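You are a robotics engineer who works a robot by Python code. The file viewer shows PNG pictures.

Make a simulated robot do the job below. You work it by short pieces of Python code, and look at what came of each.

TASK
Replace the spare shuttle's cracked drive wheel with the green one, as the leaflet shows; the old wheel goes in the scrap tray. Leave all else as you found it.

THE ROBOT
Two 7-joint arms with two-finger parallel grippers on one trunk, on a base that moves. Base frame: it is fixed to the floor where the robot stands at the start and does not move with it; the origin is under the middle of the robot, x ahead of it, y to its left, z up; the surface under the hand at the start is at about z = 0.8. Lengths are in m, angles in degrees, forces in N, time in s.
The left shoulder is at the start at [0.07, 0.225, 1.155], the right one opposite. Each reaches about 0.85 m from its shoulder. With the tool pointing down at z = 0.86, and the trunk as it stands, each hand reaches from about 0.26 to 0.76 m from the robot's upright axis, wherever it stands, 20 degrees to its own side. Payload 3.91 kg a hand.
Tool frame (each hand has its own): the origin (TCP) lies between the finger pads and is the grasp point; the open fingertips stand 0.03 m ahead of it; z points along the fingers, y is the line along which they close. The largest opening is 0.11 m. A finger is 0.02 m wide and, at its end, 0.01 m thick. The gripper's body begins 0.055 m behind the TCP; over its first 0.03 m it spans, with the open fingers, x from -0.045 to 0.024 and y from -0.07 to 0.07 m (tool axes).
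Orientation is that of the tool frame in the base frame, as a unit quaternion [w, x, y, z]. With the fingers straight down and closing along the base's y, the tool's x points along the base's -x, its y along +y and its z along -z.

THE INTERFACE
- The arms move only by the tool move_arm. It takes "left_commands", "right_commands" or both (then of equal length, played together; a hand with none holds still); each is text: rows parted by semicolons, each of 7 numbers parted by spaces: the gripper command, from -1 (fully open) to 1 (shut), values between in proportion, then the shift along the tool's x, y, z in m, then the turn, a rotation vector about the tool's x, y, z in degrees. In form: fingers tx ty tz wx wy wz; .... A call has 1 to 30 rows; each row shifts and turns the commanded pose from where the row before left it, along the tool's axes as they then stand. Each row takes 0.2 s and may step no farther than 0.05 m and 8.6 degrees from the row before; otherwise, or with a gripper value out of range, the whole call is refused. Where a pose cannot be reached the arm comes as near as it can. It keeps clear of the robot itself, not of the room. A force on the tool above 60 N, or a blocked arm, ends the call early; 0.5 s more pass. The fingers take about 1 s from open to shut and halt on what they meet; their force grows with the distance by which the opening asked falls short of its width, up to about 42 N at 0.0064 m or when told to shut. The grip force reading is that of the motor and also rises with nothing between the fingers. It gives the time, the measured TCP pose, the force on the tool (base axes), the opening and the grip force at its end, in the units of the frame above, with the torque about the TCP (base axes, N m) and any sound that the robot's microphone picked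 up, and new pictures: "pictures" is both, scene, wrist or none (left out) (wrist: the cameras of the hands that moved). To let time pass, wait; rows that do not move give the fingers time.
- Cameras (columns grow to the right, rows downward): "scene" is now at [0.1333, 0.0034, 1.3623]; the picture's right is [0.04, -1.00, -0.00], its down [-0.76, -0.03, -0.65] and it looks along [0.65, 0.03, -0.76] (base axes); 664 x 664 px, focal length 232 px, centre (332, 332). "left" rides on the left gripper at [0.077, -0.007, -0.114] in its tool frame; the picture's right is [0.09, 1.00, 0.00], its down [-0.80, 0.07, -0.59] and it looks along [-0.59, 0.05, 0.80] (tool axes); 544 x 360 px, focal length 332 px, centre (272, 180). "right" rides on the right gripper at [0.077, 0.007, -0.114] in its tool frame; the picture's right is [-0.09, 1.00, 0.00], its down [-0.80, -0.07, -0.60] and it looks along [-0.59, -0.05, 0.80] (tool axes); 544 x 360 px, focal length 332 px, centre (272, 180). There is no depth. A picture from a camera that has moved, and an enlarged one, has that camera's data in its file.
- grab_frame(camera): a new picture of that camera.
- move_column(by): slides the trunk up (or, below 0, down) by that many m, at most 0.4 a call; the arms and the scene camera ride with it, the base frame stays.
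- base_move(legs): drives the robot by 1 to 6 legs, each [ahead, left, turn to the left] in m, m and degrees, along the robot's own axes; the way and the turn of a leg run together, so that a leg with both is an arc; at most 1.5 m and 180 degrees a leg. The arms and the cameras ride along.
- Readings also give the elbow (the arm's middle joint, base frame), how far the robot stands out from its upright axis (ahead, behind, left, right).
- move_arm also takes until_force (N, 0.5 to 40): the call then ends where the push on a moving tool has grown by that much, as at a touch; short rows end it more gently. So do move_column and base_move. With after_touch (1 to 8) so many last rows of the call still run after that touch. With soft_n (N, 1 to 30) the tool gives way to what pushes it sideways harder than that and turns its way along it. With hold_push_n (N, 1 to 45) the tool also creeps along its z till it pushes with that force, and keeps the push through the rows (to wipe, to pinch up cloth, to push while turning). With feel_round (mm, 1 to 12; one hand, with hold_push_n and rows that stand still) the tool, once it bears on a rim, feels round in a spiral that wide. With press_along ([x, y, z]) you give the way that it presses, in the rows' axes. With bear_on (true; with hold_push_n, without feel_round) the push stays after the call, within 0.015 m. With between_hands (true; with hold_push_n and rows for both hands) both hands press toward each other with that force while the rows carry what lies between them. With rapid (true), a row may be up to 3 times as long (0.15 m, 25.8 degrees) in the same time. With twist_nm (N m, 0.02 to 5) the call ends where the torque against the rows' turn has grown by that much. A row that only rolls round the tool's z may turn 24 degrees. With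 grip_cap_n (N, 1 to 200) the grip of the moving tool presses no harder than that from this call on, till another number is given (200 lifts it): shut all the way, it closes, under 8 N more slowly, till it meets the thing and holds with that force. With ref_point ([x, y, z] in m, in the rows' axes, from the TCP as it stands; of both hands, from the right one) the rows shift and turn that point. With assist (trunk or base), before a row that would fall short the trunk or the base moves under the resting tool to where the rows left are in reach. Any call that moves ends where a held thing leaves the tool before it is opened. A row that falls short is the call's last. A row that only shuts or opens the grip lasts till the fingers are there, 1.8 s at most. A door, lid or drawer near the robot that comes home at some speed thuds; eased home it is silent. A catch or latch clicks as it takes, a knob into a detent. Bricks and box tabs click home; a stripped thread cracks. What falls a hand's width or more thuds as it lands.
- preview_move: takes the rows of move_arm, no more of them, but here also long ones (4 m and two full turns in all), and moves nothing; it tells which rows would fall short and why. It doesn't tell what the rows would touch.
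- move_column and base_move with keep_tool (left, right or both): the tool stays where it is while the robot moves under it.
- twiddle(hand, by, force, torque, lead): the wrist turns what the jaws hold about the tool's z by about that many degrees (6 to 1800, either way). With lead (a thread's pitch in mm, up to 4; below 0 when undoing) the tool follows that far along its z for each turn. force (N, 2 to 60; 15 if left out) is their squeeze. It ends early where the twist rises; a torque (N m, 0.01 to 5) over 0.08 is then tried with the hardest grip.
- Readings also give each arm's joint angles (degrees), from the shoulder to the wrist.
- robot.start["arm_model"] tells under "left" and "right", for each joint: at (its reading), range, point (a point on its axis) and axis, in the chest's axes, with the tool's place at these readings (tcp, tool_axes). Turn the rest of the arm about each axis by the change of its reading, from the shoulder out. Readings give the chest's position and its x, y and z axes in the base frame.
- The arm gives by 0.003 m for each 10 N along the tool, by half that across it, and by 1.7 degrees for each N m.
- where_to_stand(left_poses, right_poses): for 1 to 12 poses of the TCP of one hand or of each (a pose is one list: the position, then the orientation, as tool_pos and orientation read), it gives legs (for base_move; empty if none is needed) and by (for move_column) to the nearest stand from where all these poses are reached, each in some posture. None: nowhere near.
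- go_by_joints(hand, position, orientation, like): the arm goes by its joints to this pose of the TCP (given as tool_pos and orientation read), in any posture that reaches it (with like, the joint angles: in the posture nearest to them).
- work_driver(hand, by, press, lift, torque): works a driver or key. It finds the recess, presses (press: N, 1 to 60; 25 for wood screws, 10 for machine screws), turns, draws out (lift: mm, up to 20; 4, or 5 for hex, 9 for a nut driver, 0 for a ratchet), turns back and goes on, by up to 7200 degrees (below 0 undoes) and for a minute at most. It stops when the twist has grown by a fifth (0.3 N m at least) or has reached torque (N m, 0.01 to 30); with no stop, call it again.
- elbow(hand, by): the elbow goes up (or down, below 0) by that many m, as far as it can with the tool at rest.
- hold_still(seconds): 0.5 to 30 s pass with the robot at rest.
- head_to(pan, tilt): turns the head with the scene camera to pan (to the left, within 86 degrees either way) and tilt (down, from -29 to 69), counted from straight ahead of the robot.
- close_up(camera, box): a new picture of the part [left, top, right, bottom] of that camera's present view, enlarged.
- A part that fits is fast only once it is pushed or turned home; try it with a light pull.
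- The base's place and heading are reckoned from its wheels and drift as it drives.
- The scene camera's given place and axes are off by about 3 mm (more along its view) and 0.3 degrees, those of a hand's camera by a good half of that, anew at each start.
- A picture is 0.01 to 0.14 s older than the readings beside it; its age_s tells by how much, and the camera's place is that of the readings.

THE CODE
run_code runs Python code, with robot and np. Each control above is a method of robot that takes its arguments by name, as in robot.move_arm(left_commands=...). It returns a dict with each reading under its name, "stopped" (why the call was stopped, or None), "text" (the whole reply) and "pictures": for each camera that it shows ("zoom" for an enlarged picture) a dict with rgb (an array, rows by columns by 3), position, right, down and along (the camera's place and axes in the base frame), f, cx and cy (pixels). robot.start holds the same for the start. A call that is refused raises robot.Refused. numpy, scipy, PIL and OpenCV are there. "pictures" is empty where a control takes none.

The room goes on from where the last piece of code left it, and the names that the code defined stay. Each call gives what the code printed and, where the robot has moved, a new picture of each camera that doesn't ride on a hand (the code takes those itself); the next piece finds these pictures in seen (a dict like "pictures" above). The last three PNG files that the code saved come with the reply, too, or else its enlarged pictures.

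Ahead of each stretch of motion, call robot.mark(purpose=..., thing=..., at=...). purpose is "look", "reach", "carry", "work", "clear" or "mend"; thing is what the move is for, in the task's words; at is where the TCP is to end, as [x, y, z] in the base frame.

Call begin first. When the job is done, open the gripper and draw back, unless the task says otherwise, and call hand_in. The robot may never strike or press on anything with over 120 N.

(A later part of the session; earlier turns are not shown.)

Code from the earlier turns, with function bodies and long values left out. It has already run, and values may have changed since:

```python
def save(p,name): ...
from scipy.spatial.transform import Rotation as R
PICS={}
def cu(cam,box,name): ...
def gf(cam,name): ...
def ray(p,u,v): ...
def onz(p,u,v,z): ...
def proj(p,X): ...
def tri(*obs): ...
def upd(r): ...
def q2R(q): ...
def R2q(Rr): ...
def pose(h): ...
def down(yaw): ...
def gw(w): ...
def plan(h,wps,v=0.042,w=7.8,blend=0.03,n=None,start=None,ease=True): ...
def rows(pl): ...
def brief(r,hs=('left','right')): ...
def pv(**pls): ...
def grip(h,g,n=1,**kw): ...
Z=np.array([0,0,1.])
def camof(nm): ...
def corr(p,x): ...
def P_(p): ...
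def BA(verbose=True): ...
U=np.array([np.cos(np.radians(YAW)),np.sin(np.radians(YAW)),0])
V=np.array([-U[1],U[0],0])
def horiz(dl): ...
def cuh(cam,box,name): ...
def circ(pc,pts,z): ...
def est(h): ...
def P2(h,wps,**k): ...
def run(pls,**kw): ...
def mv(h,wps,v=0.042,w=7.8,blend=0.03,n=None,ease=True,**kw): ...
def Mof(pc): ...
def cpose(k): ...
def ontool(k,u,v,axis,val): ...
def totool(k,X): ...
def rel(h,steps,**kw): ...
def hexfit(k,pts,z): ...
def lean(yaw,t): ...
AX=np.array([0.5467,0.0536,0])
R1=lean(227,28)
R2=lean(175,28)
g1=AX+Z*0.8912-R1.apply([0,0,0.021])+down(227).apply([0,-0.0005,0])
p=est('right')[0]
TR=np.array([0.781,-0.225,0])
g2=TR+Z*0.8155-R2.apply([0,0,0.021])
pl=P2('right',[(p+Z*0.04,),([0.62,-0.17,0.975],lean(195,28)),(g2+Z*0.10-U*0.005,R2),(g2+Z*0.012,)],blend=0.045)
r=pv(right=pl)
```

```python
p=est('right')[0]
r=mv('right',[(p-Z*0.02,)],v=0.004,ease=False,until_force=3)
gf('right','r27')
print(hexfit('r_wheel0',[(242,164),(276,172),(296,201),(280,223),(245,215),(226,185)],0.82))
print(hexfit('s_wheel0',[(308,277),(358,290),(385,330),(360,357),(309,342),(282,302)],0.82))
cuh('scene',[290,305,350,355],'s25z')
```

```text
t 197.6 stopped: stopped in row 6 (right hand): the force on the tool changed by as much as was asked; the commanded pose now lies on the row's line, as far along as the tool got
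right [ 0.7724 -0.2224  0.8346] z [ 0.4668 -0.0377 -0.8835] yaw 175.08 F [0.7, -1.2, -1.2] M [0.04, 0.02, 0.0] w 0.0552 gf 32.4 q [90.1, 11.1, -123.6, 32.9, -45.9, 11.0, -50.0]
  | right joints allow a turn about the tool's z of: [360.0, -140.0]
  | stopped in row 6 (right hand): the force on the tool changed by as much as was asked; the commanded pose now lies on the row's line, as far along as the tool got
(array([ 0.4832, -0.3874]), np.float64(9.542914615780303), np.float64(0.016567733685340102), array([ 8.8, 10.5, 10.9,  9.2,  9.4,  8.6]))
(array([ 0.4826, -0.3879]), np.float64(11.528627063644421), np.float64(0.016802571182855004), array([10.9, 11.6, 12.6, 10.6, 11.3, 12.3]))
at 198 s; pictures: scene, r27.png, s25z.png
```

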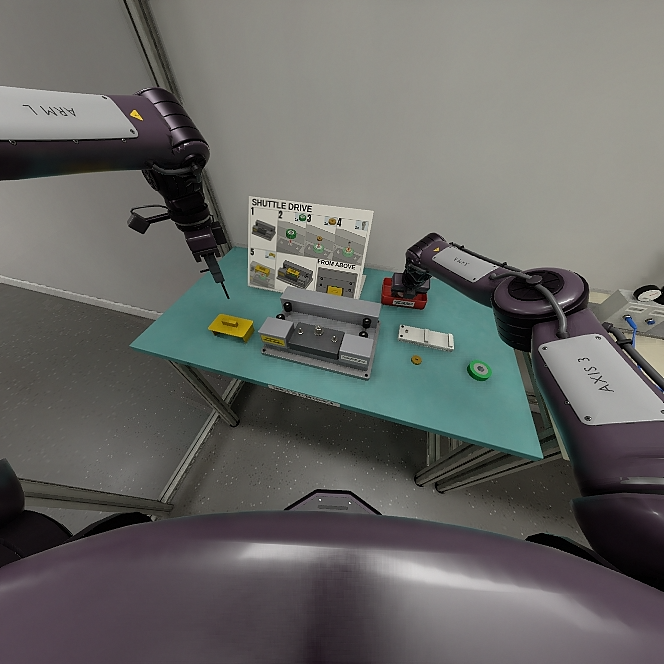

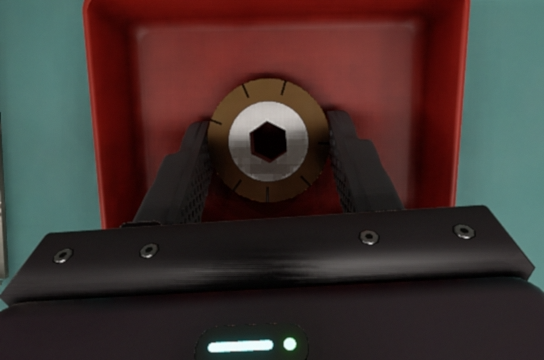

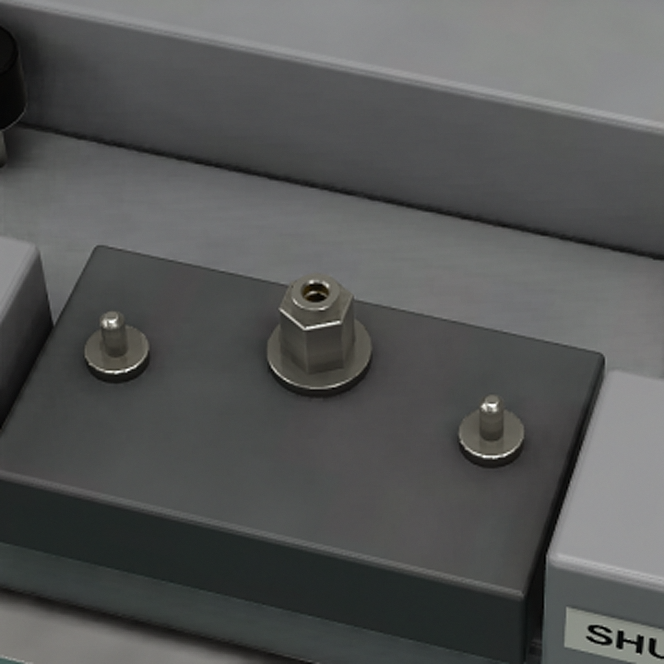

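```python
robot.mark(purpose='clear',thing='cracked drive wheel',at=[0.75,-0.225,0.92])
grip('right',gw(0.072))
p=est('right')[0]; GW=np.array([0.483,-0.3876,0]); R3=lean(191.3,28)
g3=GW+Z*0.8132-R3.apply([0,0,0.021])
robot.mark(purpose='reach',thing='green drive wheel',at=list(g3))
pl=P2('right',[(p+Z*0.075-U*0.005,),(g3+Z*0.085+np.array([0.02,0.01,0]),R3,gw(0.074)),(g3+Z*0.032,)],blend=0.035)
r=pv(right=pl)
if 'every row' in r['text']:
    run({'right':pl},pic='r28')
    cuh('right',[205,95,335,181],'r28a')
    cuh('scene',[375,265,445,320],'s26z')
```

```text
t 198.4 stopped: None
right [ 0.7722 -0.2228  0.835 ] z [ 0.4668 -0.0377 -0.8835] yaw 175.08 F [0.3, -0.1, -0.2] M [0.01, 0.02, 0.0] w 0.0721 gf 0.2 q [90.1, 11.0, -123.6, 32.7, -45.9, 11.2, -50.1]
  | right joints allow a turn about the tool's z of: [360.0, -140.0]
12 rows: every row is in reach
t 202.1 stopped: None
right [ 0.4728 -0.3902  0.8625] z [ 0.4626  0.0918 -0.8818] yaw -168.45 F [-0.5, -1.0, 0.1] M [-0.01, 0.02, 0.03] w 0.0739 gf 0.1 q [113.4, 90.4, -124.1, 114.7, -52.2, -10.1, -81.2]
  | right joints allow a turn about the tool's z of: [250.0, -90.0]
  err mm right [-0.5 -0.7 -1.2]
at 202 s; pictures: scene, r28.png, r28a.png, s26z.png
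```

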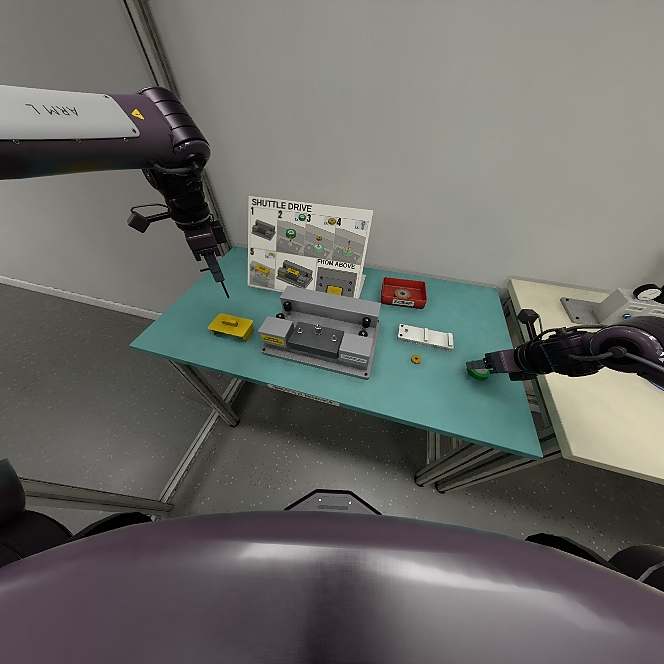

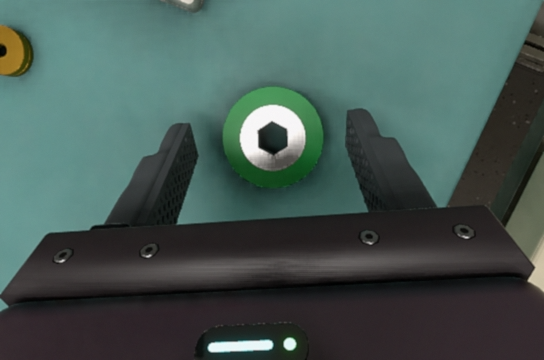

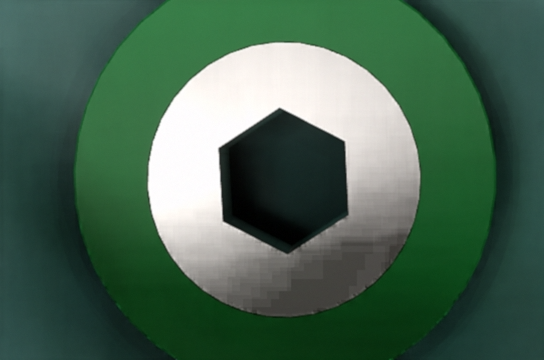

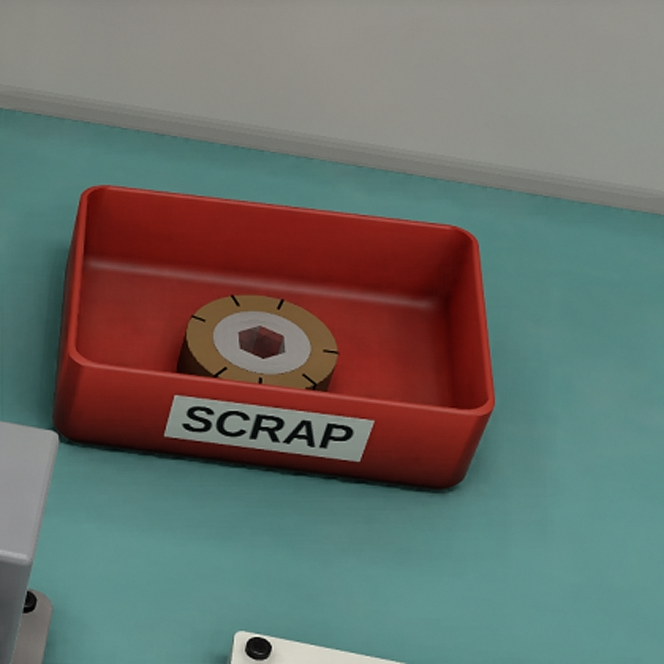

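```python
hx_old=[(268,65),(383,121),(391,250),(286,319),(172,263),(163,136)]
hx_new=[(280,107),(345,141),(348,215),(289,254),(223,220),(219,148)]
zo=0.898
co,ao,afo,_=hexfit('r24a',hx_old,zo); to=totool('r24a',np.r_[co,zo]); print('old',co,ao,afo,to, circ('r24a',[(41,180),(515,180),(130,0),(425,0),(110,359),(440,359)],zo))
cn,an,afn,_=hexfit('r28a',hx_new,0.82); tn=totool('r28a',np.r_[cn,0.82]); print('new',cn,an,afn,tn,circ('r28a',[(148,180),(420,180),(283,42),(285,317)],0.82))
def yawof(Rr): M=Rr.as_matrix(); return np.degrees(np.arctan2(-M[0,1],M[1,1]))
print('hex-yaw old',(ao-yawof(cpose('r24a')[1]))%60,'new',(an-yawof(cpose('r28a')[1]))%60)
d=tn-to; d[1]=tn[1]-0.0005; print('shift tool',d,cpose('r28a')[1].apply(d))
```

```text
old [0.5476 0.0543] 46.2697402280648 0.016716467449266567 [0.0037 0.0004 0.0146] (array([0.5477, 0.0545]), np.float64(0.036087854273090136))
new [ 0.4853 -0.3888] 9.965518626453532 0.016588857921681865 [-0.0108  0.0013  0.0439] (array([ 0.4852, -0.3887]), np.float64(0.03588228658342037))
hex-yaw old 59.310364250563396 new 58.54641227874552
shift tool [-0.0145  0.0008  0.0293] [ 0.0012 -0.0006 -0.0327]
at 202 s; pictures: none, as the robot has not moved
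```

```python
rel('right',[tuple(d*f)+(0,0,0) for f in (0.3,0.4,0.2,0.1)])
grip('right',1,grip_cap_n=35)
cuh('right',[222,110,313,170],'r29a')
```

```text
t 203.2 stopped: None
right [ 0.4737 -0.3911  0.8313] z [ 0.4644  0.0915 -0.8809] yaw -168.56 F [-0.1, -2.1, 2.5] M [0.1, 0.02, 0.05] w 0.0735 gf 0.2 q [109.0, 88.5, -126.5, 112.5, -45.2, -11.0, -82.9]
  | right joints allow a turn about the tool's z of: [250.0, -90.0]
t 204.4 stopped: None
right [ 0.4734 -0.3906  0.8313] z [ 0.4659  0.0936 -0.8799] yaw -168.53 F [-0.7, 1.7, 3.3] M [-0.05, -0.02, -0.02] w 0.0552 gf 32.6 q [108.9, 88.6, -126.4, 112.6, -45.1, -11.0, -83.0]
  | right joints allow a turn about the tool's z of: [250.0, -90.0]
at 204 s; pictures: scene, r29a.png
```

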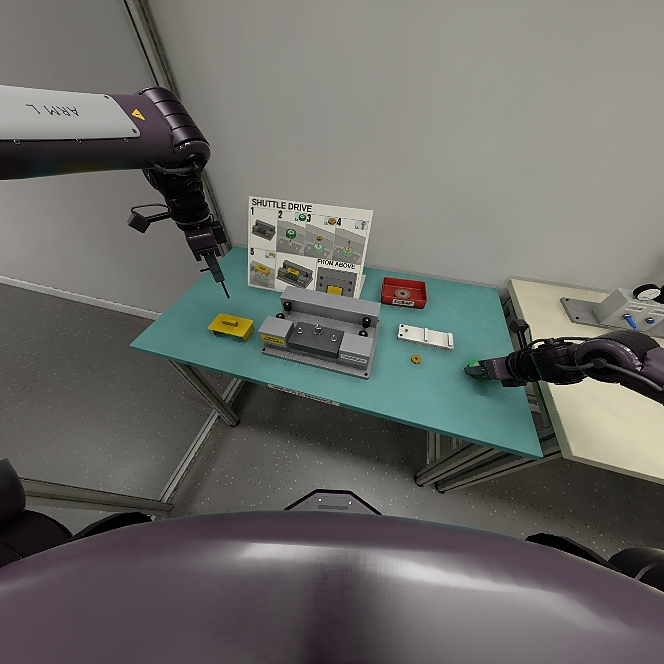

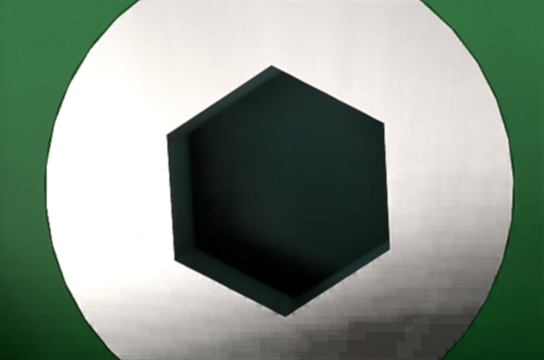

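```python
hx=[(272,66),(385,123),(390,249),(286,317),(175,260),(167,134)]
for z in [0.818,0.819,0.82]:
    print(z,hexfit('r29a',hx,z)[:3],circ('r29a',[(46,180),(513,180),(138,0),(423,0),(117,359),(436,359)],z))
zt=0.82
c,an,_,_=hexfit('r29a',hx,zt); WT=totool('r29a',np.r_[c,zt]); Rg=cpose('r29a')[1]; print(WT,an,yawof(Rg))
dyaw=(46.2-an+30)%60-30; dyaw=dyaw+60 if dyaw<0 else dyaw
Rins=R.from_euler('z',dyaw,degrees=True)*Rg; print(dyaw,yawof(Rins))
tg=AX+Z*0.928-Rins.apply(WT)
robot.mark(purpose='carry',thing='green drive wheel',at=list(tg-Z*0.03))
p=est('right')[0]
pl=P2('right',[(p+Z*0.05,),([0.50,-0.25,0.985],lean(205,28)),(tg+Z*0.045,Rins),(tg,)],blend=0.04)
r=pv(right=pl)
if 'every row' in r['text']:
    run({'right':pl},tail=1)
    cuh('right',[222,110,313,170],'r30a')
    cuh('scene',[290,295,350,355],'s27z')
```

```text
0.818 (array([ 0.4852, -0.3886]), np.float64(10.071423386604849), np.float64(0.016787698055976418)) (array([ 0.4852, -0.3884]), np.float64(0.03622916158551339))
0.819 (array([ 0.4852, -0.3886]), np.float64(10.071423386604833), np.float64(0.016678856514170122)) (array([ 0.4853, -0.3885]), np.float64(0.035994273050366316))
0.82 (array([ 0.4852, -0.3887]), np.float64(10.071423386604822), np.float64(0.016570014972363857)) (array([ 0.4853, -0.3885]), np.float64(0.035759384515153224))
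[0.0033 0.0005 0.0154] 10.071423386604822 -168.45512047489848
36.12857661339518 -132.3265438615033
15 rows: every row is in reach
t 208.4 stopped: None
right [0.5402 0.0457 0.9395] z [ 0.3213  0.3531 -0.8787] yaw -132.50 F [-0.5, -0.1, -0.7] M [0.06, 0.03, 0.02] w 0.0549 gf 32.6 q [104.2, 20.4, -104.0, 96.2, -54.7, -1.9, -59.9]
  | right joints allow a turn about the tool's z of: [250.0, -140.0]
  err mm right [ 0.8 -0.7 -0.4]
at 208 s; pictures: scene, r30a.png, s27z.png
```

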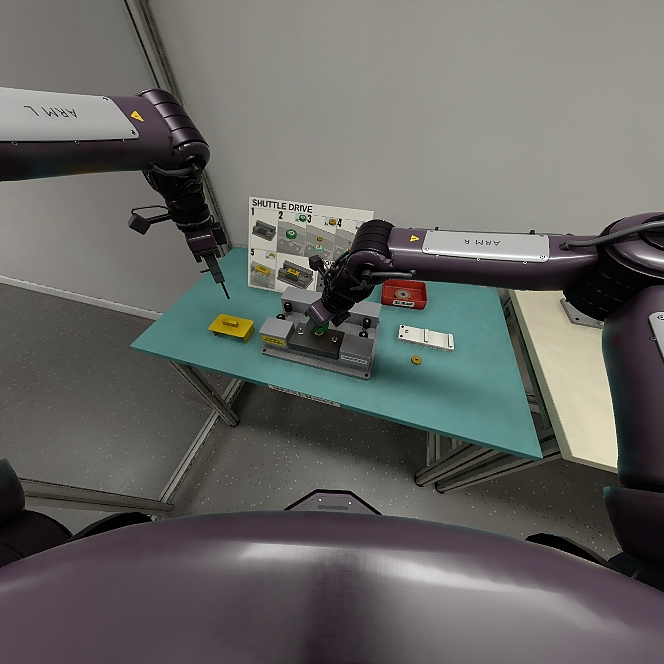

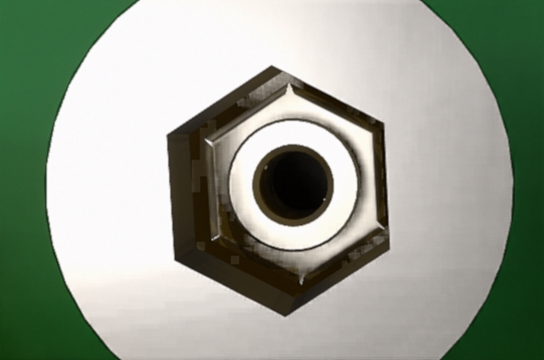

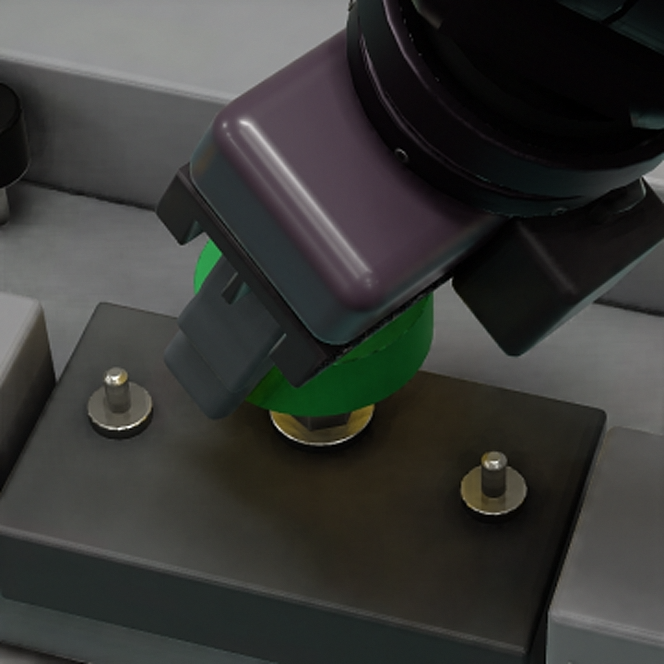

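```python
zt=(cpose('r30a')[0]+cpose('r30a')[1].apply(WT))[2]-0.001
cb,ab,af,_=hexfit('r30a',hx,zt); cs,as_,afs,_=hexfit('r30a',[(290,91),(373,133),(378,225),(301,277),(217,235),(213,143)],0.897)
sp=circ('r30a',[(230,185),(294,119),(358,185),(295,251)],0.901)
print(zt,cb,ab,af,'shaft',cs,as_,afs,sp)
cb0,ab0,_,_=hexfit('r25a',hx_old,0.928); sp0=circ('r25a',[(224,181),(288,115),(352,181),(289,247)],0.901); print('old offset',sp0[0]-cb0)
off=np.r_[sp[0]-cb,0]; print('offset',off)
```

```text
0.9262953839768576 [0.5458 0.0534] 46.01847102488347 0.016678538797882923 shaft [0.5457 0.0534] 46.41448810057509 0.014675328486746032 (array([0.5457, 0.0534]), np.float64(0.011607456946732698))
old offset [-0.0003  0.0003]
offset [-0.0001 -0.0001  0.    ]
at 208 s; pictures: none, as the robot has not moved
```

```python
p=est('right')[0]
robot.mark(purpose='work',thing='green drive wheel',at=list(p-Z*0.029))
r=mv('right',[(p-Z*0.033,)],v=0.004,ease=False,until_force=8)
cuh('right',[222,110,313,170],'r31a')
cuh('scene',[290,295,350,355],'s28z')
```

```text
t 210.1 stopped: stopped in row 6 (right hand): the force on the tool changed by as much as was asked; the commanded pose now lies on the row's line, as far along as the tool got
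right [0.5406 0.0465 0.9282] z [ 0.3234  0.3535 -0.8777] yaw -132.62 F [0.4, -0.2, -0.2] M [-0.01, 0.0, -0.02] w 0.0549 gf 32.2 q [103.8, 20.4, -105.6, 96.2, -52.7, -2.5, -60.0]
  | right joints allow a turn about the tool's z of: [250.0, -140.0]
  | stopped in row 6 (right hand): the force on the tool changed by as much as was asked; the commanded pose now lies on the row's line, as far along as the tool got
at 210 s; pictures: scene, r31a.png, s28z.png
```

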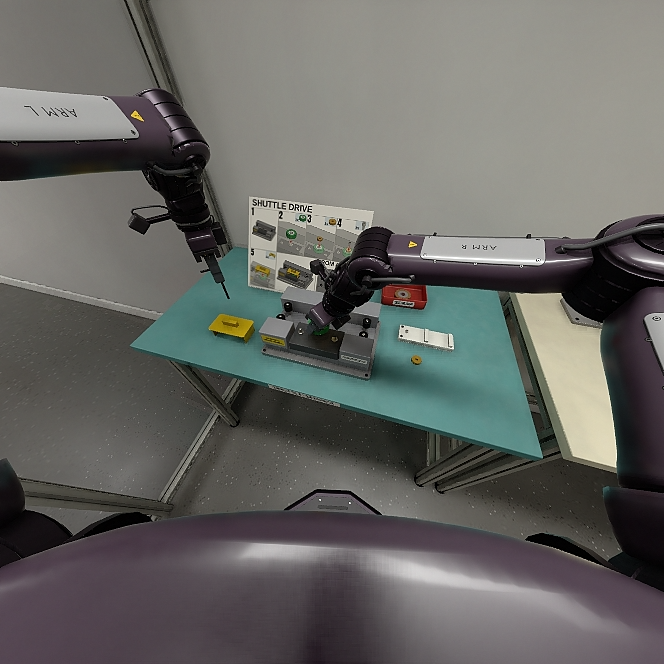

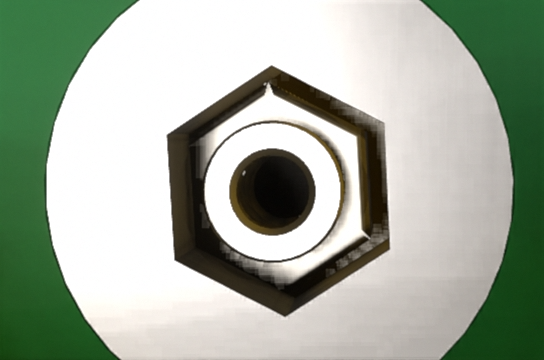

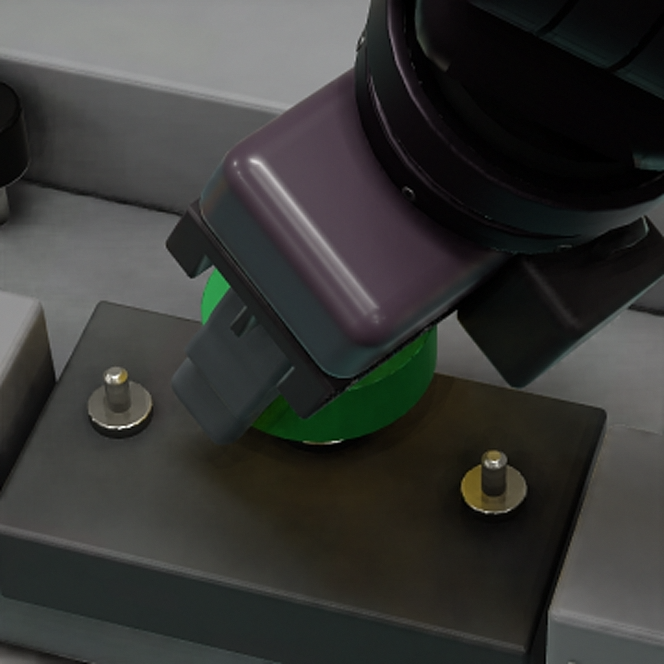

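```python
def off_(k,pts,zt):
    cb,ab,af,_=hexfit(k,hx,zt); sp=circ(k,pts,0.901); print(cb,af,sp); return np.r_[sp[0]-cb,0]
zt=(cpose('r31a')[0]+cpose('r31a')[1].apply(WT))[2]-0.001
o=off_('r31a',[(203,191),(273,120),(343,191),(273,263)],zt); ot=cpose('r31a')[1].inv().apply(o); print(zt,o,ot)
dn=cpose('r31a')[1].inv().apply([0,0,-1.])
r=rel('right',[tuple(ot*0.5),tuple(ot*0.5)]+[(0,0,0)]*3,hold_push_n=3,press_along=[float(x) for x in dn])
cuh('right',[222,110,313,170],'r32a')
```

```text
[0.5477 0.0536] 0.01667830051683208 (array([0.5466, 0.0543]), np.float64(0.011906763300231476))
0.9157916685190395 [-0.0011  0.0007  0.    ] [-0.0002 -0.0013 -0.0001]
t 211.4 stopped: None
right [0.5394 0.0473 0.9257] z [ 0.3234  0.3512 -0.8787] yaw -132.22 F [1.8, 0.2, 0.0] M [0.04, -0.05, -0.02] w 0.0549 gf 32.8 q [103.7, 20.1, -105.8, 96.4, -52.6, -3.0, -60.1]
  | right joints allow a turn about the tool's z of: [250.0, -140.0]
at 211 s; pictures: scene, r32a.png
```

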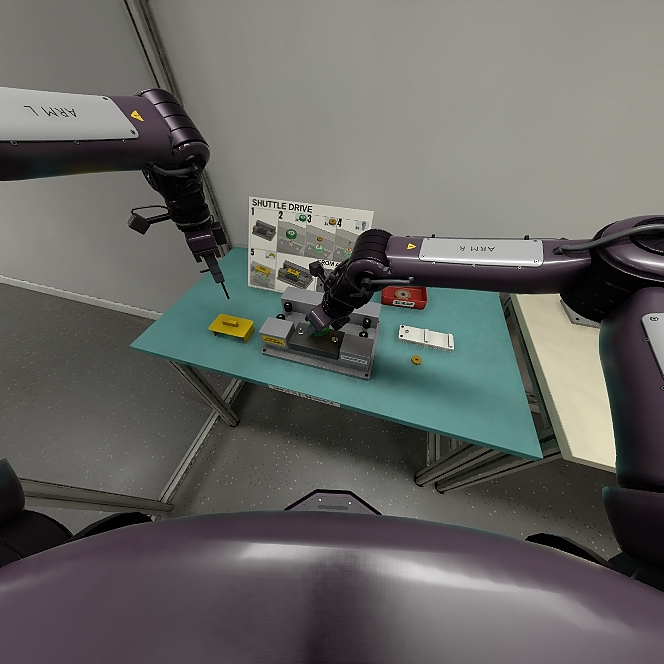

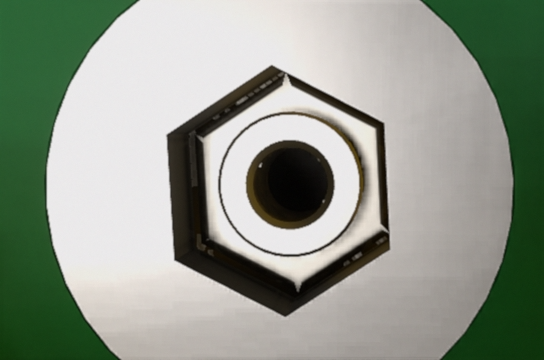

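```python
p=est('right')[0]
r=mv('right',[(p-Z*0.021+np.array([0.0003,0,0]),)],v=0.004,ease=False,until_force=10)
cuh('right',[222,110,313,170],'r33a')
cuh('scene',[290,295,350,355],'s29z')
```

```text
t 213.3 stopped: stopped in row 6 (right hand): the force on the tool changed by as much as was asked; the commanded pose now lies on the row's line, as far along as the tool got
right [0.5391 0.0463 0.911 ] z [ 0.3221  0.35   -0.8796] yaw -132.35 F [0.3, 0.5, -0.5] M [0.02, 0.01, 0.02] w 0.0549 gf 33.1 q [102.1, 19.9, -106.5, 95.7, -51.6, -3.9, -60.9]
  | right joints allow a turn about the tool's z of: [250.0, -140.0]
  | stopped in row 6 (right hand): the force on the tool changed by as much as was asked; the commanded pose now lies on the row's line, as far along as the tool got
at 213 s; pictures: scene, r33a.png, s29z.png
```

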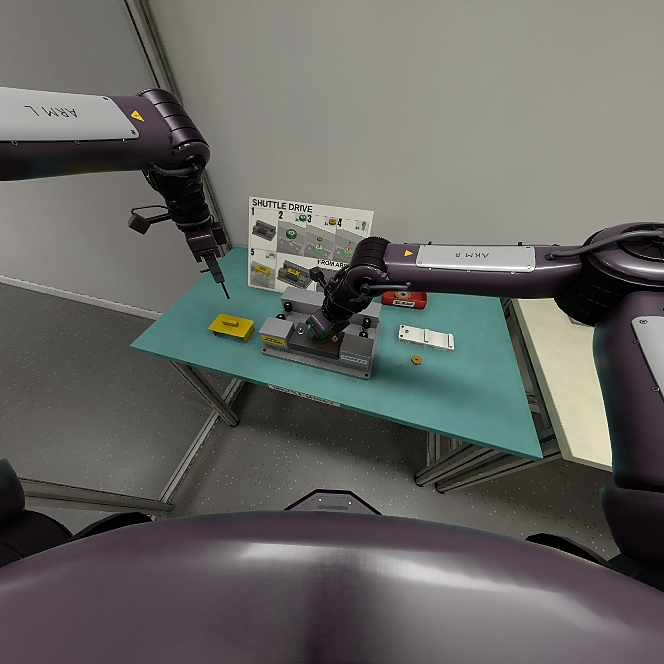

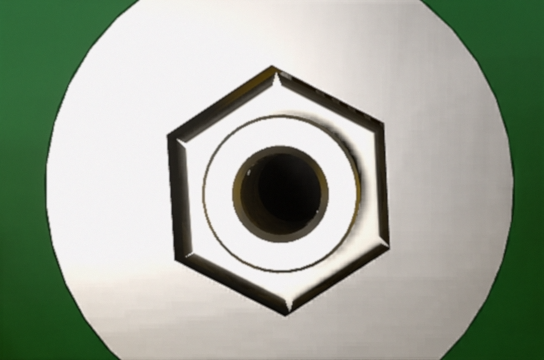

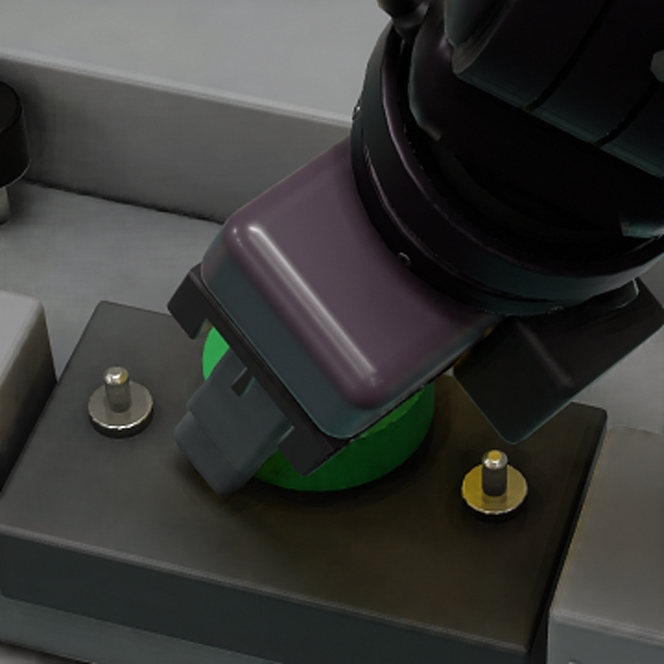

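```python
robot.mark(purpose='clear',thing='green drive wheel',at=[0.54,0.046,0.97])
grip('right',gw(0.07))
p=est('right')[0]; WP=np.array([0.5147,-0.2245,0])
robot.mark(purpose='reach',thing='brass washer',at=[WP[0],WP[1],0.832])
pl=P2('right',[(p+Z*0.025,),(p+Z*0.07,lean(227,22)),(WP+Z*0.97+V*0.02,down(227),gw(0.05)),(WP+Z*0.89,None,gw(0.042)),(WP+Z*0.85,)],blend=0.03)
run({'right':pl})
cuh('right',[200,70,340,162],'r34a')
cuh('scene',[298,305,338,345],'s30z')
```

```text
t 214.3 stopped: None
right [0.5382 0.0462 0.9107] z [ 0.3205  0.3494 -0.8805] yaw -132.34 F [0.1, 0.9, 0.2] M [-0.01, 0.01, -0.02] w 0.0698 gf 0.0 q [102.1, 19.8, -106.5, 95.8, -51.6, -4.0, -60.8]
  | right joints allow a turn about the tool's z of: [250.0, -140.0]
t 217.8 stopped: None
right [ 0.5144 -0.2224  0.8489] z [ 0.0037  0.0016 -1.    ] yaw -132.87 F [-1.0, -0.1, -0.2] M [0.03, 0.02, -0.01] w 0.0421 gf 0.0 q [108.6, 38.2, -124.9, 94.1, -65.6, 12.6, -83.0]
  | right joints allow a turn about the tool's z of: [260.0, -90.0]
  err mm right [-0.3  2.1 -1.1]
at 218 s; pictures: scene, r34a.png, s30z.png
```

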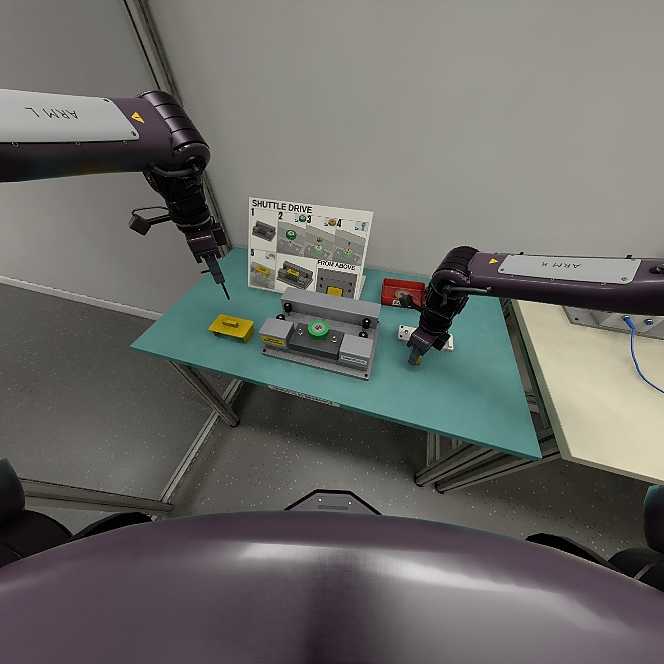

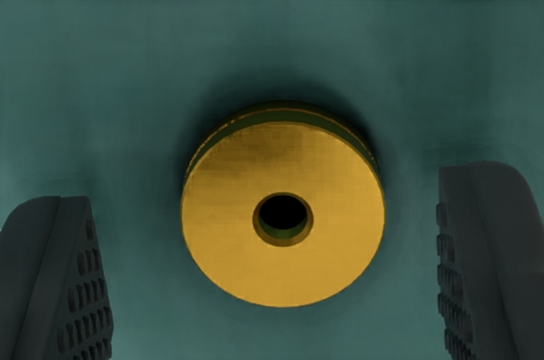

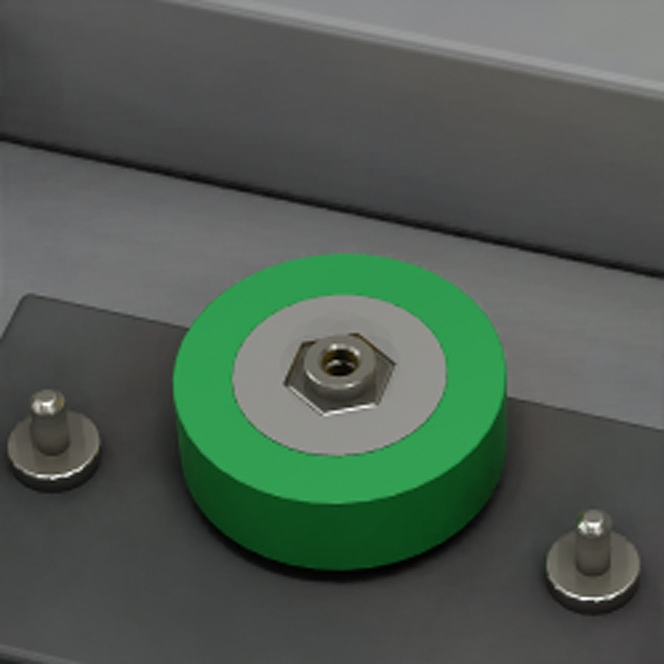

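```python
th=totool('r22a',onz('r22a',269,266,0.808)); tn=totool('r34a',onz('r34a',283,219,0.808)); print(th,tn)
d=tn-th
rel('right',[tuple(d*f) for f in (0.5,0.35,0.15)])
grip('right',1,grip_cap_n=25)
cuh('right',[200,70,340,162],'r35a')
```

```text
[-0.      0.0004  0.0249] [-0.0021  0.002   0.0414]
t 218.9 stopped: None
right [ 0.5155 -0.2263  0.8322] z [ 0.001   0.0026 -1.    ] yaw -132.82 F [0.2, -0.3, -0.2] M [0.02, -0.02, -0.02] w 0.0421 gf 0.0 q [106.7, 38.2, -125.5, 93.2, -64.0, 11.4, -83.5]
  | right joints allow a turn about the tool's z of: [260.0, -90.0]
t 220.0 stopped: None
right [ 0.5159 -0.2264  0.8327] z [-0.0008  0.0018 -1.    ] yaw -132.71 F [-0.3, 0.5, 0.3] M [-0.03, 0.03, 0.03] w 0.0268 gf 24.3 q [106.7, 38.1, -125.5, 93.0, -64.2, 11.7, -83.7]
  | right joints allow a turn about the tool's z of: [260.0, -90.0]
at 220 s; pictures: scene, r35a.png
```

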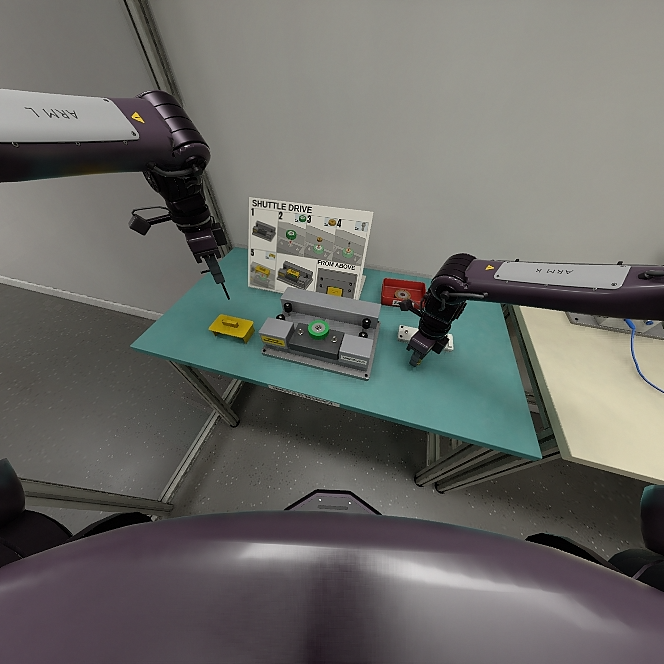

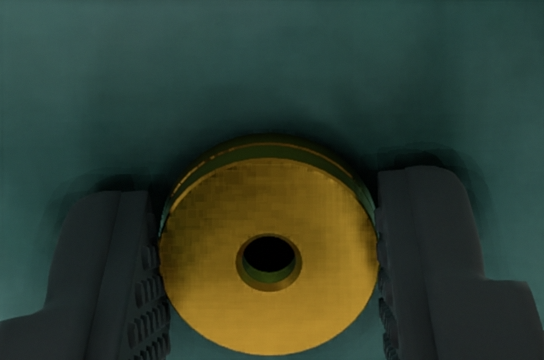

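```python
WTOP=totool('r35a',onz('r35a',268.5,262.5,0.808)); print(WTOP)
p=est('right')[0]; Rw=down(227)
tg=AX+Z*0.9125-Rw.apply(WTOP)
robot.mark(purpose='carry',thing='brass washer',at=list(tg-Z*0.0065))
pl=P2('right',[(p+Z*0.04,),([0.52,-0.195,0.975],),(tg+Z*0.045,Rw),(tg,)],blend=0.035)
run({'right':pl},tail=1)
cuh('right',[200,70,340,162],'r36a')
cuh('scene',[298,305,338,345],'s31z')
```

```text
[-0.0001  0.0003  0.026 ]
t 223.8 stopped: None
right [0.5467 0.0537 0.9378] z [-0.0008  0.0018 -1.    ] yaw -132.71 F [0.1, -0.6, 0.0] M [0.0, -0.02, -0.04] w 0.0267 gf 24.1 q [114.2, -8.7, -122.0, 63.4, -67.9, 36.8, -64.5]
  | right joints allow a turn about the tool's z of: [240.0, -130.0]
  err mm right [ 0.2 -0.2 -0.7]
at 224 s; pictures: scene, r36a.png, s31z.png
```

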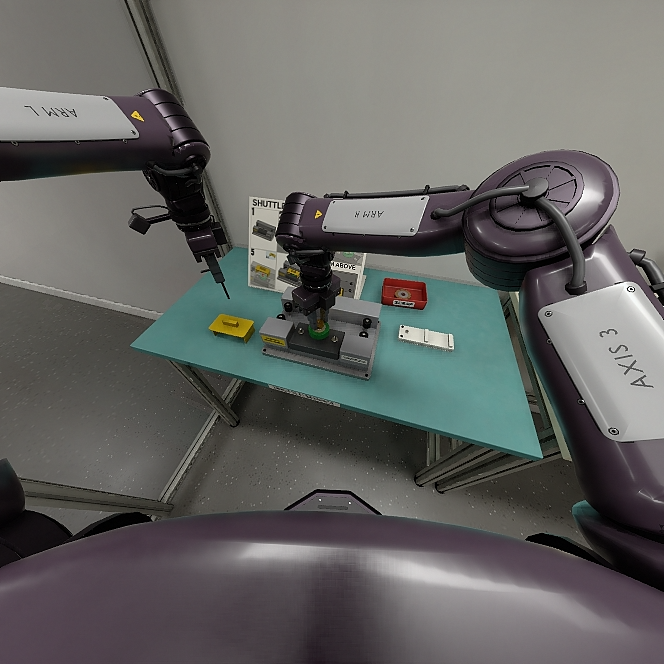

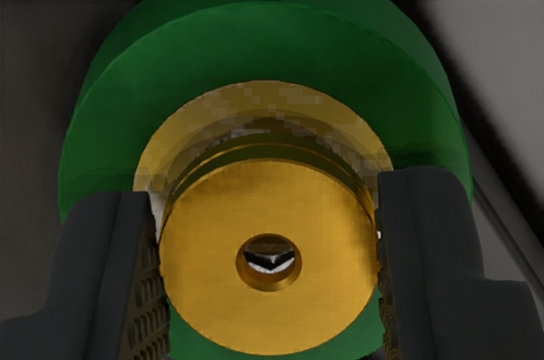

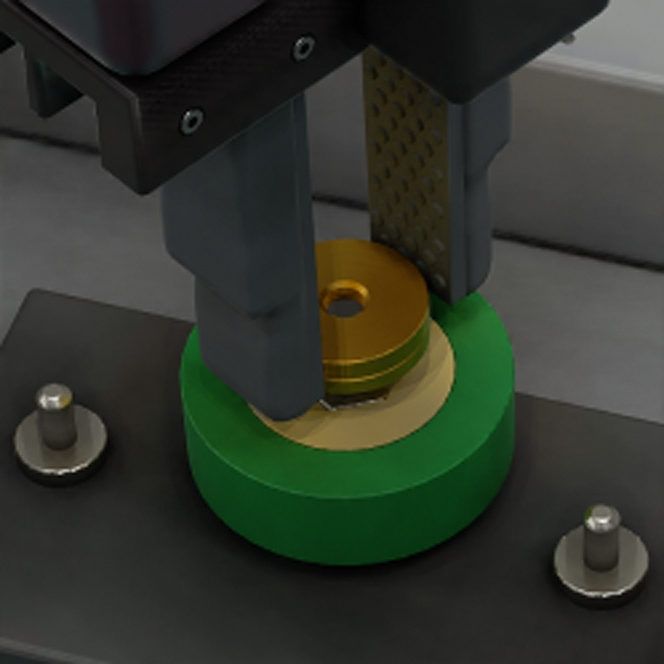

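```python
def circT(k,pts,zt):
    X=np.array([ontool(k,*q,2,zt)[:2] for q in pts]); A=np.c_[2*X,np.ones(len(X))]; s=np.linalg.lstsq(A,(X**2).sum(1),rcond=None)[0]
    return s[:2],2*np.sqrt(s[2]+s[:2]@s[:2])
def edge_pts(k,guess,rad=5):
    """snap guessed outline points to the strongest edge along the radial direction"""
    from scipy.ndimage import map_coordinates,gaussian_filter
    im=gaussian_filter(PICS[k]['rgb'].astype(float),(0.8,0.8,0)); out=[]
    for (u,v),(nu,nv) in guess:
        s=np.linspace(-rad,rad,8*rad+1); pr=np.stack([map_coordinates(im[...,c],[v-0.5+s*nv,u-0.5+s*nu],order=1,mode='nearest') for c in range(3)],1)
        g=np.linalg.norm(np.gradient(pr,axis=0),axis=1); i=g.argmax(); out.append((u+s[i]*nu,v+s[i]*nv))
    return out
def fitT(k,c,dia,zt,angs,rad=5):
    p,Rr=cpose(k)
    for it in range(3):
        f=lambda a,r:proj(k,p+Rr.apply([c[0]+r*np.cos(a),c[1]+r*np.sin(a),zt]))
        g=[]
        for a in np.radians(angs):
            q=f(a,dia/2); n=f(a,dia/2+0.001)-q; g.append((q,n/np.linalg.norm(n)))
        c,dia=circT(k,edge_pts(k,g,rad if it==0 else 3),zt)
    return c,dia
for k,zw,zh in [('r20a',0.0245,0.0325),('r36a',0.0249,0.040)]:
    print(k,'washer',fitT(k,(0.0002,0.0004),0.0275,zw,list(range(-50,51,10))+list(range(130,231,10))),'hub',fitT(k,(0.0003,0.0004),0.036,zh,list(range(-65,66,5)),7), 'z hub by pose',totool(k,AX+Z*0.898))
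    print('   wheel',fitT(k,(0.0003,0.0004),0.056,zh,list(range(-75,76,5)),7))
```

```text
r20a washer (array([0.0002, 0.0003]), np.float64(0.027659609472169416)) hub (array([-0.0002,  0.0006]), np.float64(0.03658153642851962)) z hub by pose [0.0003 0.0003 0.0334]
   wheel (array([-0.    ,  0.0005]), np.float64(0.056045587499043564))
r36a washer (array([0.0005, 0.0003]), np.float64(0.027655637063175642)) hub (array([ 0.0003, -0.0002]), np.float64(0.035804359385471496)) z hub by pose [-0.0001  0.0004  0.0413]
   wheel (array([ 0.0002, -0.0001]), np.float64(0.05582510953398608))
at 224 s; pictures: none, as the robot has not moved
```

```python
r=rel('right',[(-0.0003,-0.0006,0.002),(0,0,0.002),(0,0,0.002),(0,0,0.002),(0,0,0.003)],until_force=5)
cuh('right',[200,70,340,162],'r37a')
cuh('scene',[298,305,338,345],'s32z')
k='r37a'
print('washer',fitT(k,(0.0005,0.0003),0.0276,0.0249,list(range(-50,51,10))+list(range(130,231,10))))
for zh in (0.033,0.036): print(zh,'wheel',fitT(k,(0.0003,0.0004),0.056,zh,list(range(-75,76,5)),9))
```

```text
t 225.6 stopped: stopped in row 5 (right hand): the force on the tool changed by as much as was asked; the commanded pose now lies on the row's line, as far along as the tool got
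right [0.5464 0.0541 0.9316] z [ 0.  0. -1.] yaw -132.71 F [-0.5, -1.1, -0.9] M [0.0, -0.02, -0.01] w 0.0267 gf 23.6 q [113.2, -8.9, -122.2, 63.3, -67.4, 36.0, -64.2]
  | right joints allow a turn about the tool's z of: [240.0, -130.0]
  | stopped in row 5 (right hand): the force on the tool changed by as much as was asked; the commanded pose now lies on the row's line, as far along as the tool got
washer (array([0.0005, 0.0003]), np.float64(0.027816332513693916))
0.033 wheel (array([-0.0004,  0.0003]), np.float64(0.056178426176924465))
0.036 wheel (array([-0.    ,  0.0005]), np.float64(0.056455263806967734))
at 226 s; pictures: scene, r37a.png, s32z.png
```

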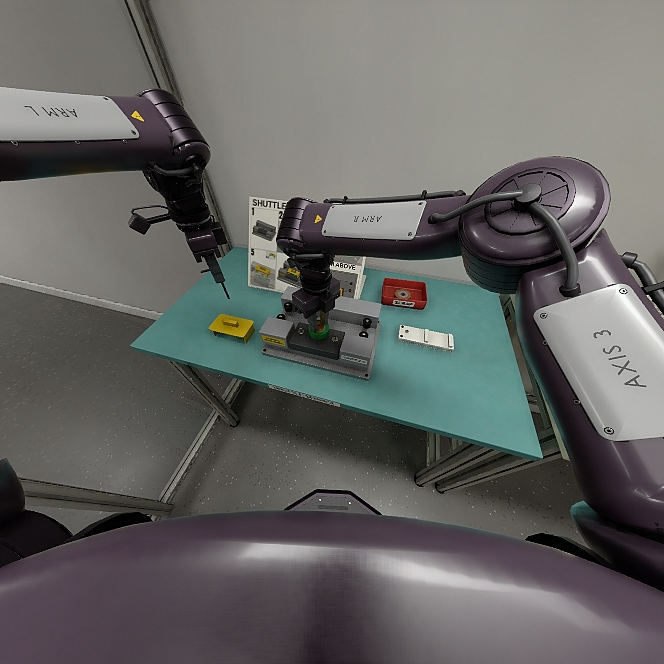

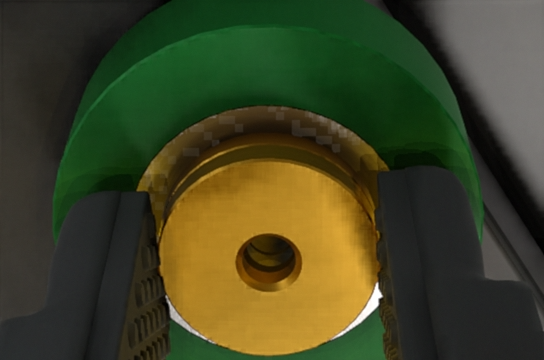

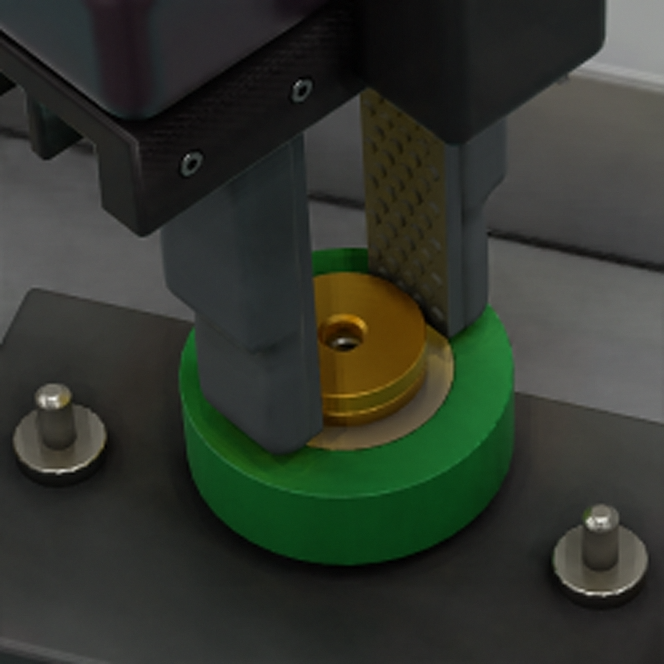

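```python
robot.mark(purpose='clear',thing='brass washer',at=[0.546,0.054,0.98])
grip('right',gw(0.04))
p=est('right')[0]; HO=np.array([0.6087,-0.2097,0])
robot.mark(purpose='reach',thing='wheel screw',at=[HO[0],HO[1],0.849])
pl=P2('right',[(p+Z*0.02,),(p+Z*0.05,),([0.603,-0.195,0.97],None,gw(0.025)),(HO+Z*0.90,down(227),gw(0.017)),(HO+Z*0.863,)],blend=0.03)
run({'right':pl})
cuh('right',[225,85,316,145],'r38a')
cuh('scene',[298,305,338,345],'s33z')
```

```text
t 226.3 stopped: None
right [0.5459 0.0545 0.9319] z [ 0.  0. -1.] yaw -133.33 F [0.6, 0.3, -0.3] M [-0.01, -0.02, 0.01] w 0.0398 gf 0.0 q [113.2, -8.9, -122.1, 63.3, -67.6, 36.0, -63.8]
  | right joints allow a turn about the tool's z of: [240.0, -130.0]
t 229.5 stopped: None
right [ 0.6106 -0.2105  0.8618] z [-0.0047 -0.0042 -1.    ] yaw -132.72 F [0.5, 0.3, -0.3] M [-0.01, -0.01, -0.01] w 0.0167 gf 0.0 q [105.4, 20.9, -128.8, 65.0, -65.2, 26.6, -92.4]
  | right joints allow a turn about the tool's z of: [270.0, -90.0]
  err mm right [ 1.9 -0.8 -1.2]
at 229 s; pictures: scene, r38a.png, s33z.png
```

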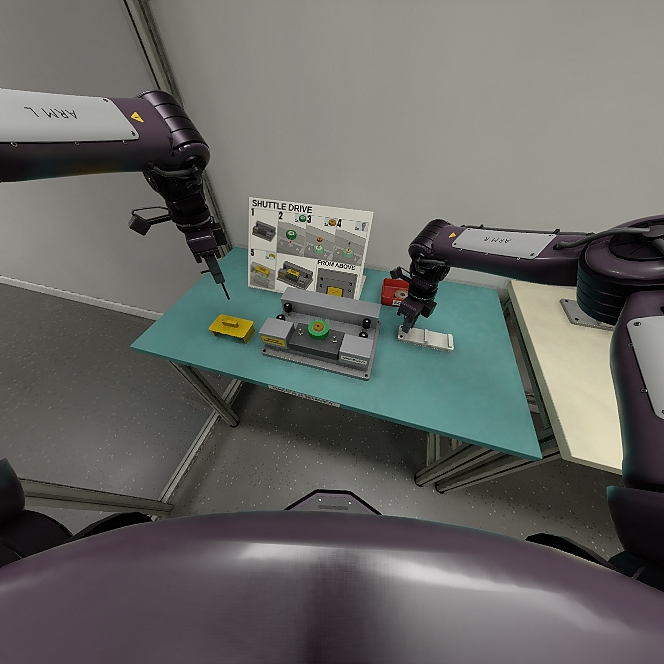

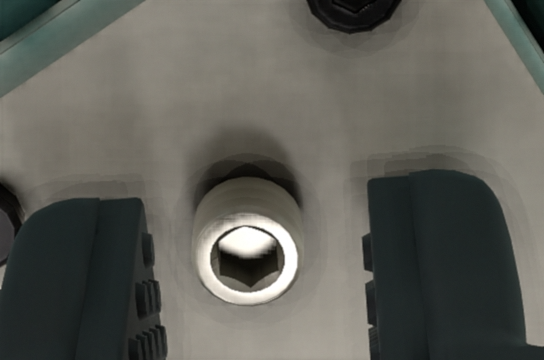

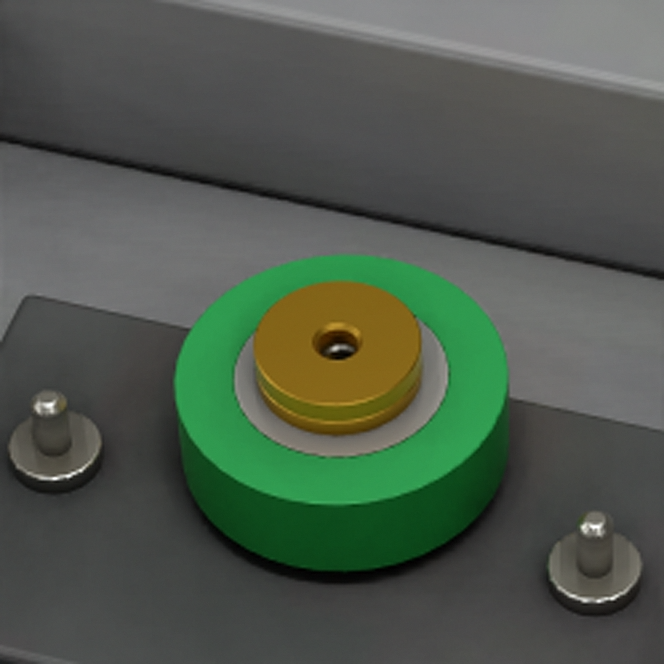

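```python
t=totool('r38a',onz('r38a',247,259,0.8256)); print(t)
d=t-np.array([0.0004,0.0005,0.024])
rel('right',[(d[0]*0.7,d[1]*0.7,d[2]*0.45),(d[0]*0.3,d[1]*0.3,d[2]*0.4),(0,0,d[2]*0.15)])
cuh('right',[238,100,299,145],'r39a')
grip('right',1,grip_cap_n=24)
cuh('right',[238,100,299,145],'r40a')
```

```text
[-0.0002 -0.0012  0.0358]
t 231.2 stopped: None
right [ 0.6091 -0.2078  0.8499] z [-0.0037 -0.0016 -1.    ] yaw -132.72 F [-1.0, 0.3, 0.3] M [-0.01, -0.01, 0.01] w 0.0167 gf 0.1 q [104.2, 20.9, -128.8, 65.1, -64.2, 25.6, -91.9]
  | right joints allow a turn about the tool's z of: [270.0, -90.0]
t 233.2 stopped: None
right [ 0.6093 -0.2086  0.8499] z [-0.0016  0.0037 -1.    ] yaw -132.56 F [-0.7, 0.0, 0.3] M [0.01, -0.01, -0.05] w 0.0084 gf 26.6 q [104.1, 21.4, -128.6, 65.3, -63.9, 25.6, -92.0]
  | right joints allow a turn about the tool's z of: [270.0, -90.0]
at 233 s; pictures: scene, r39a.png, r40a.png
```

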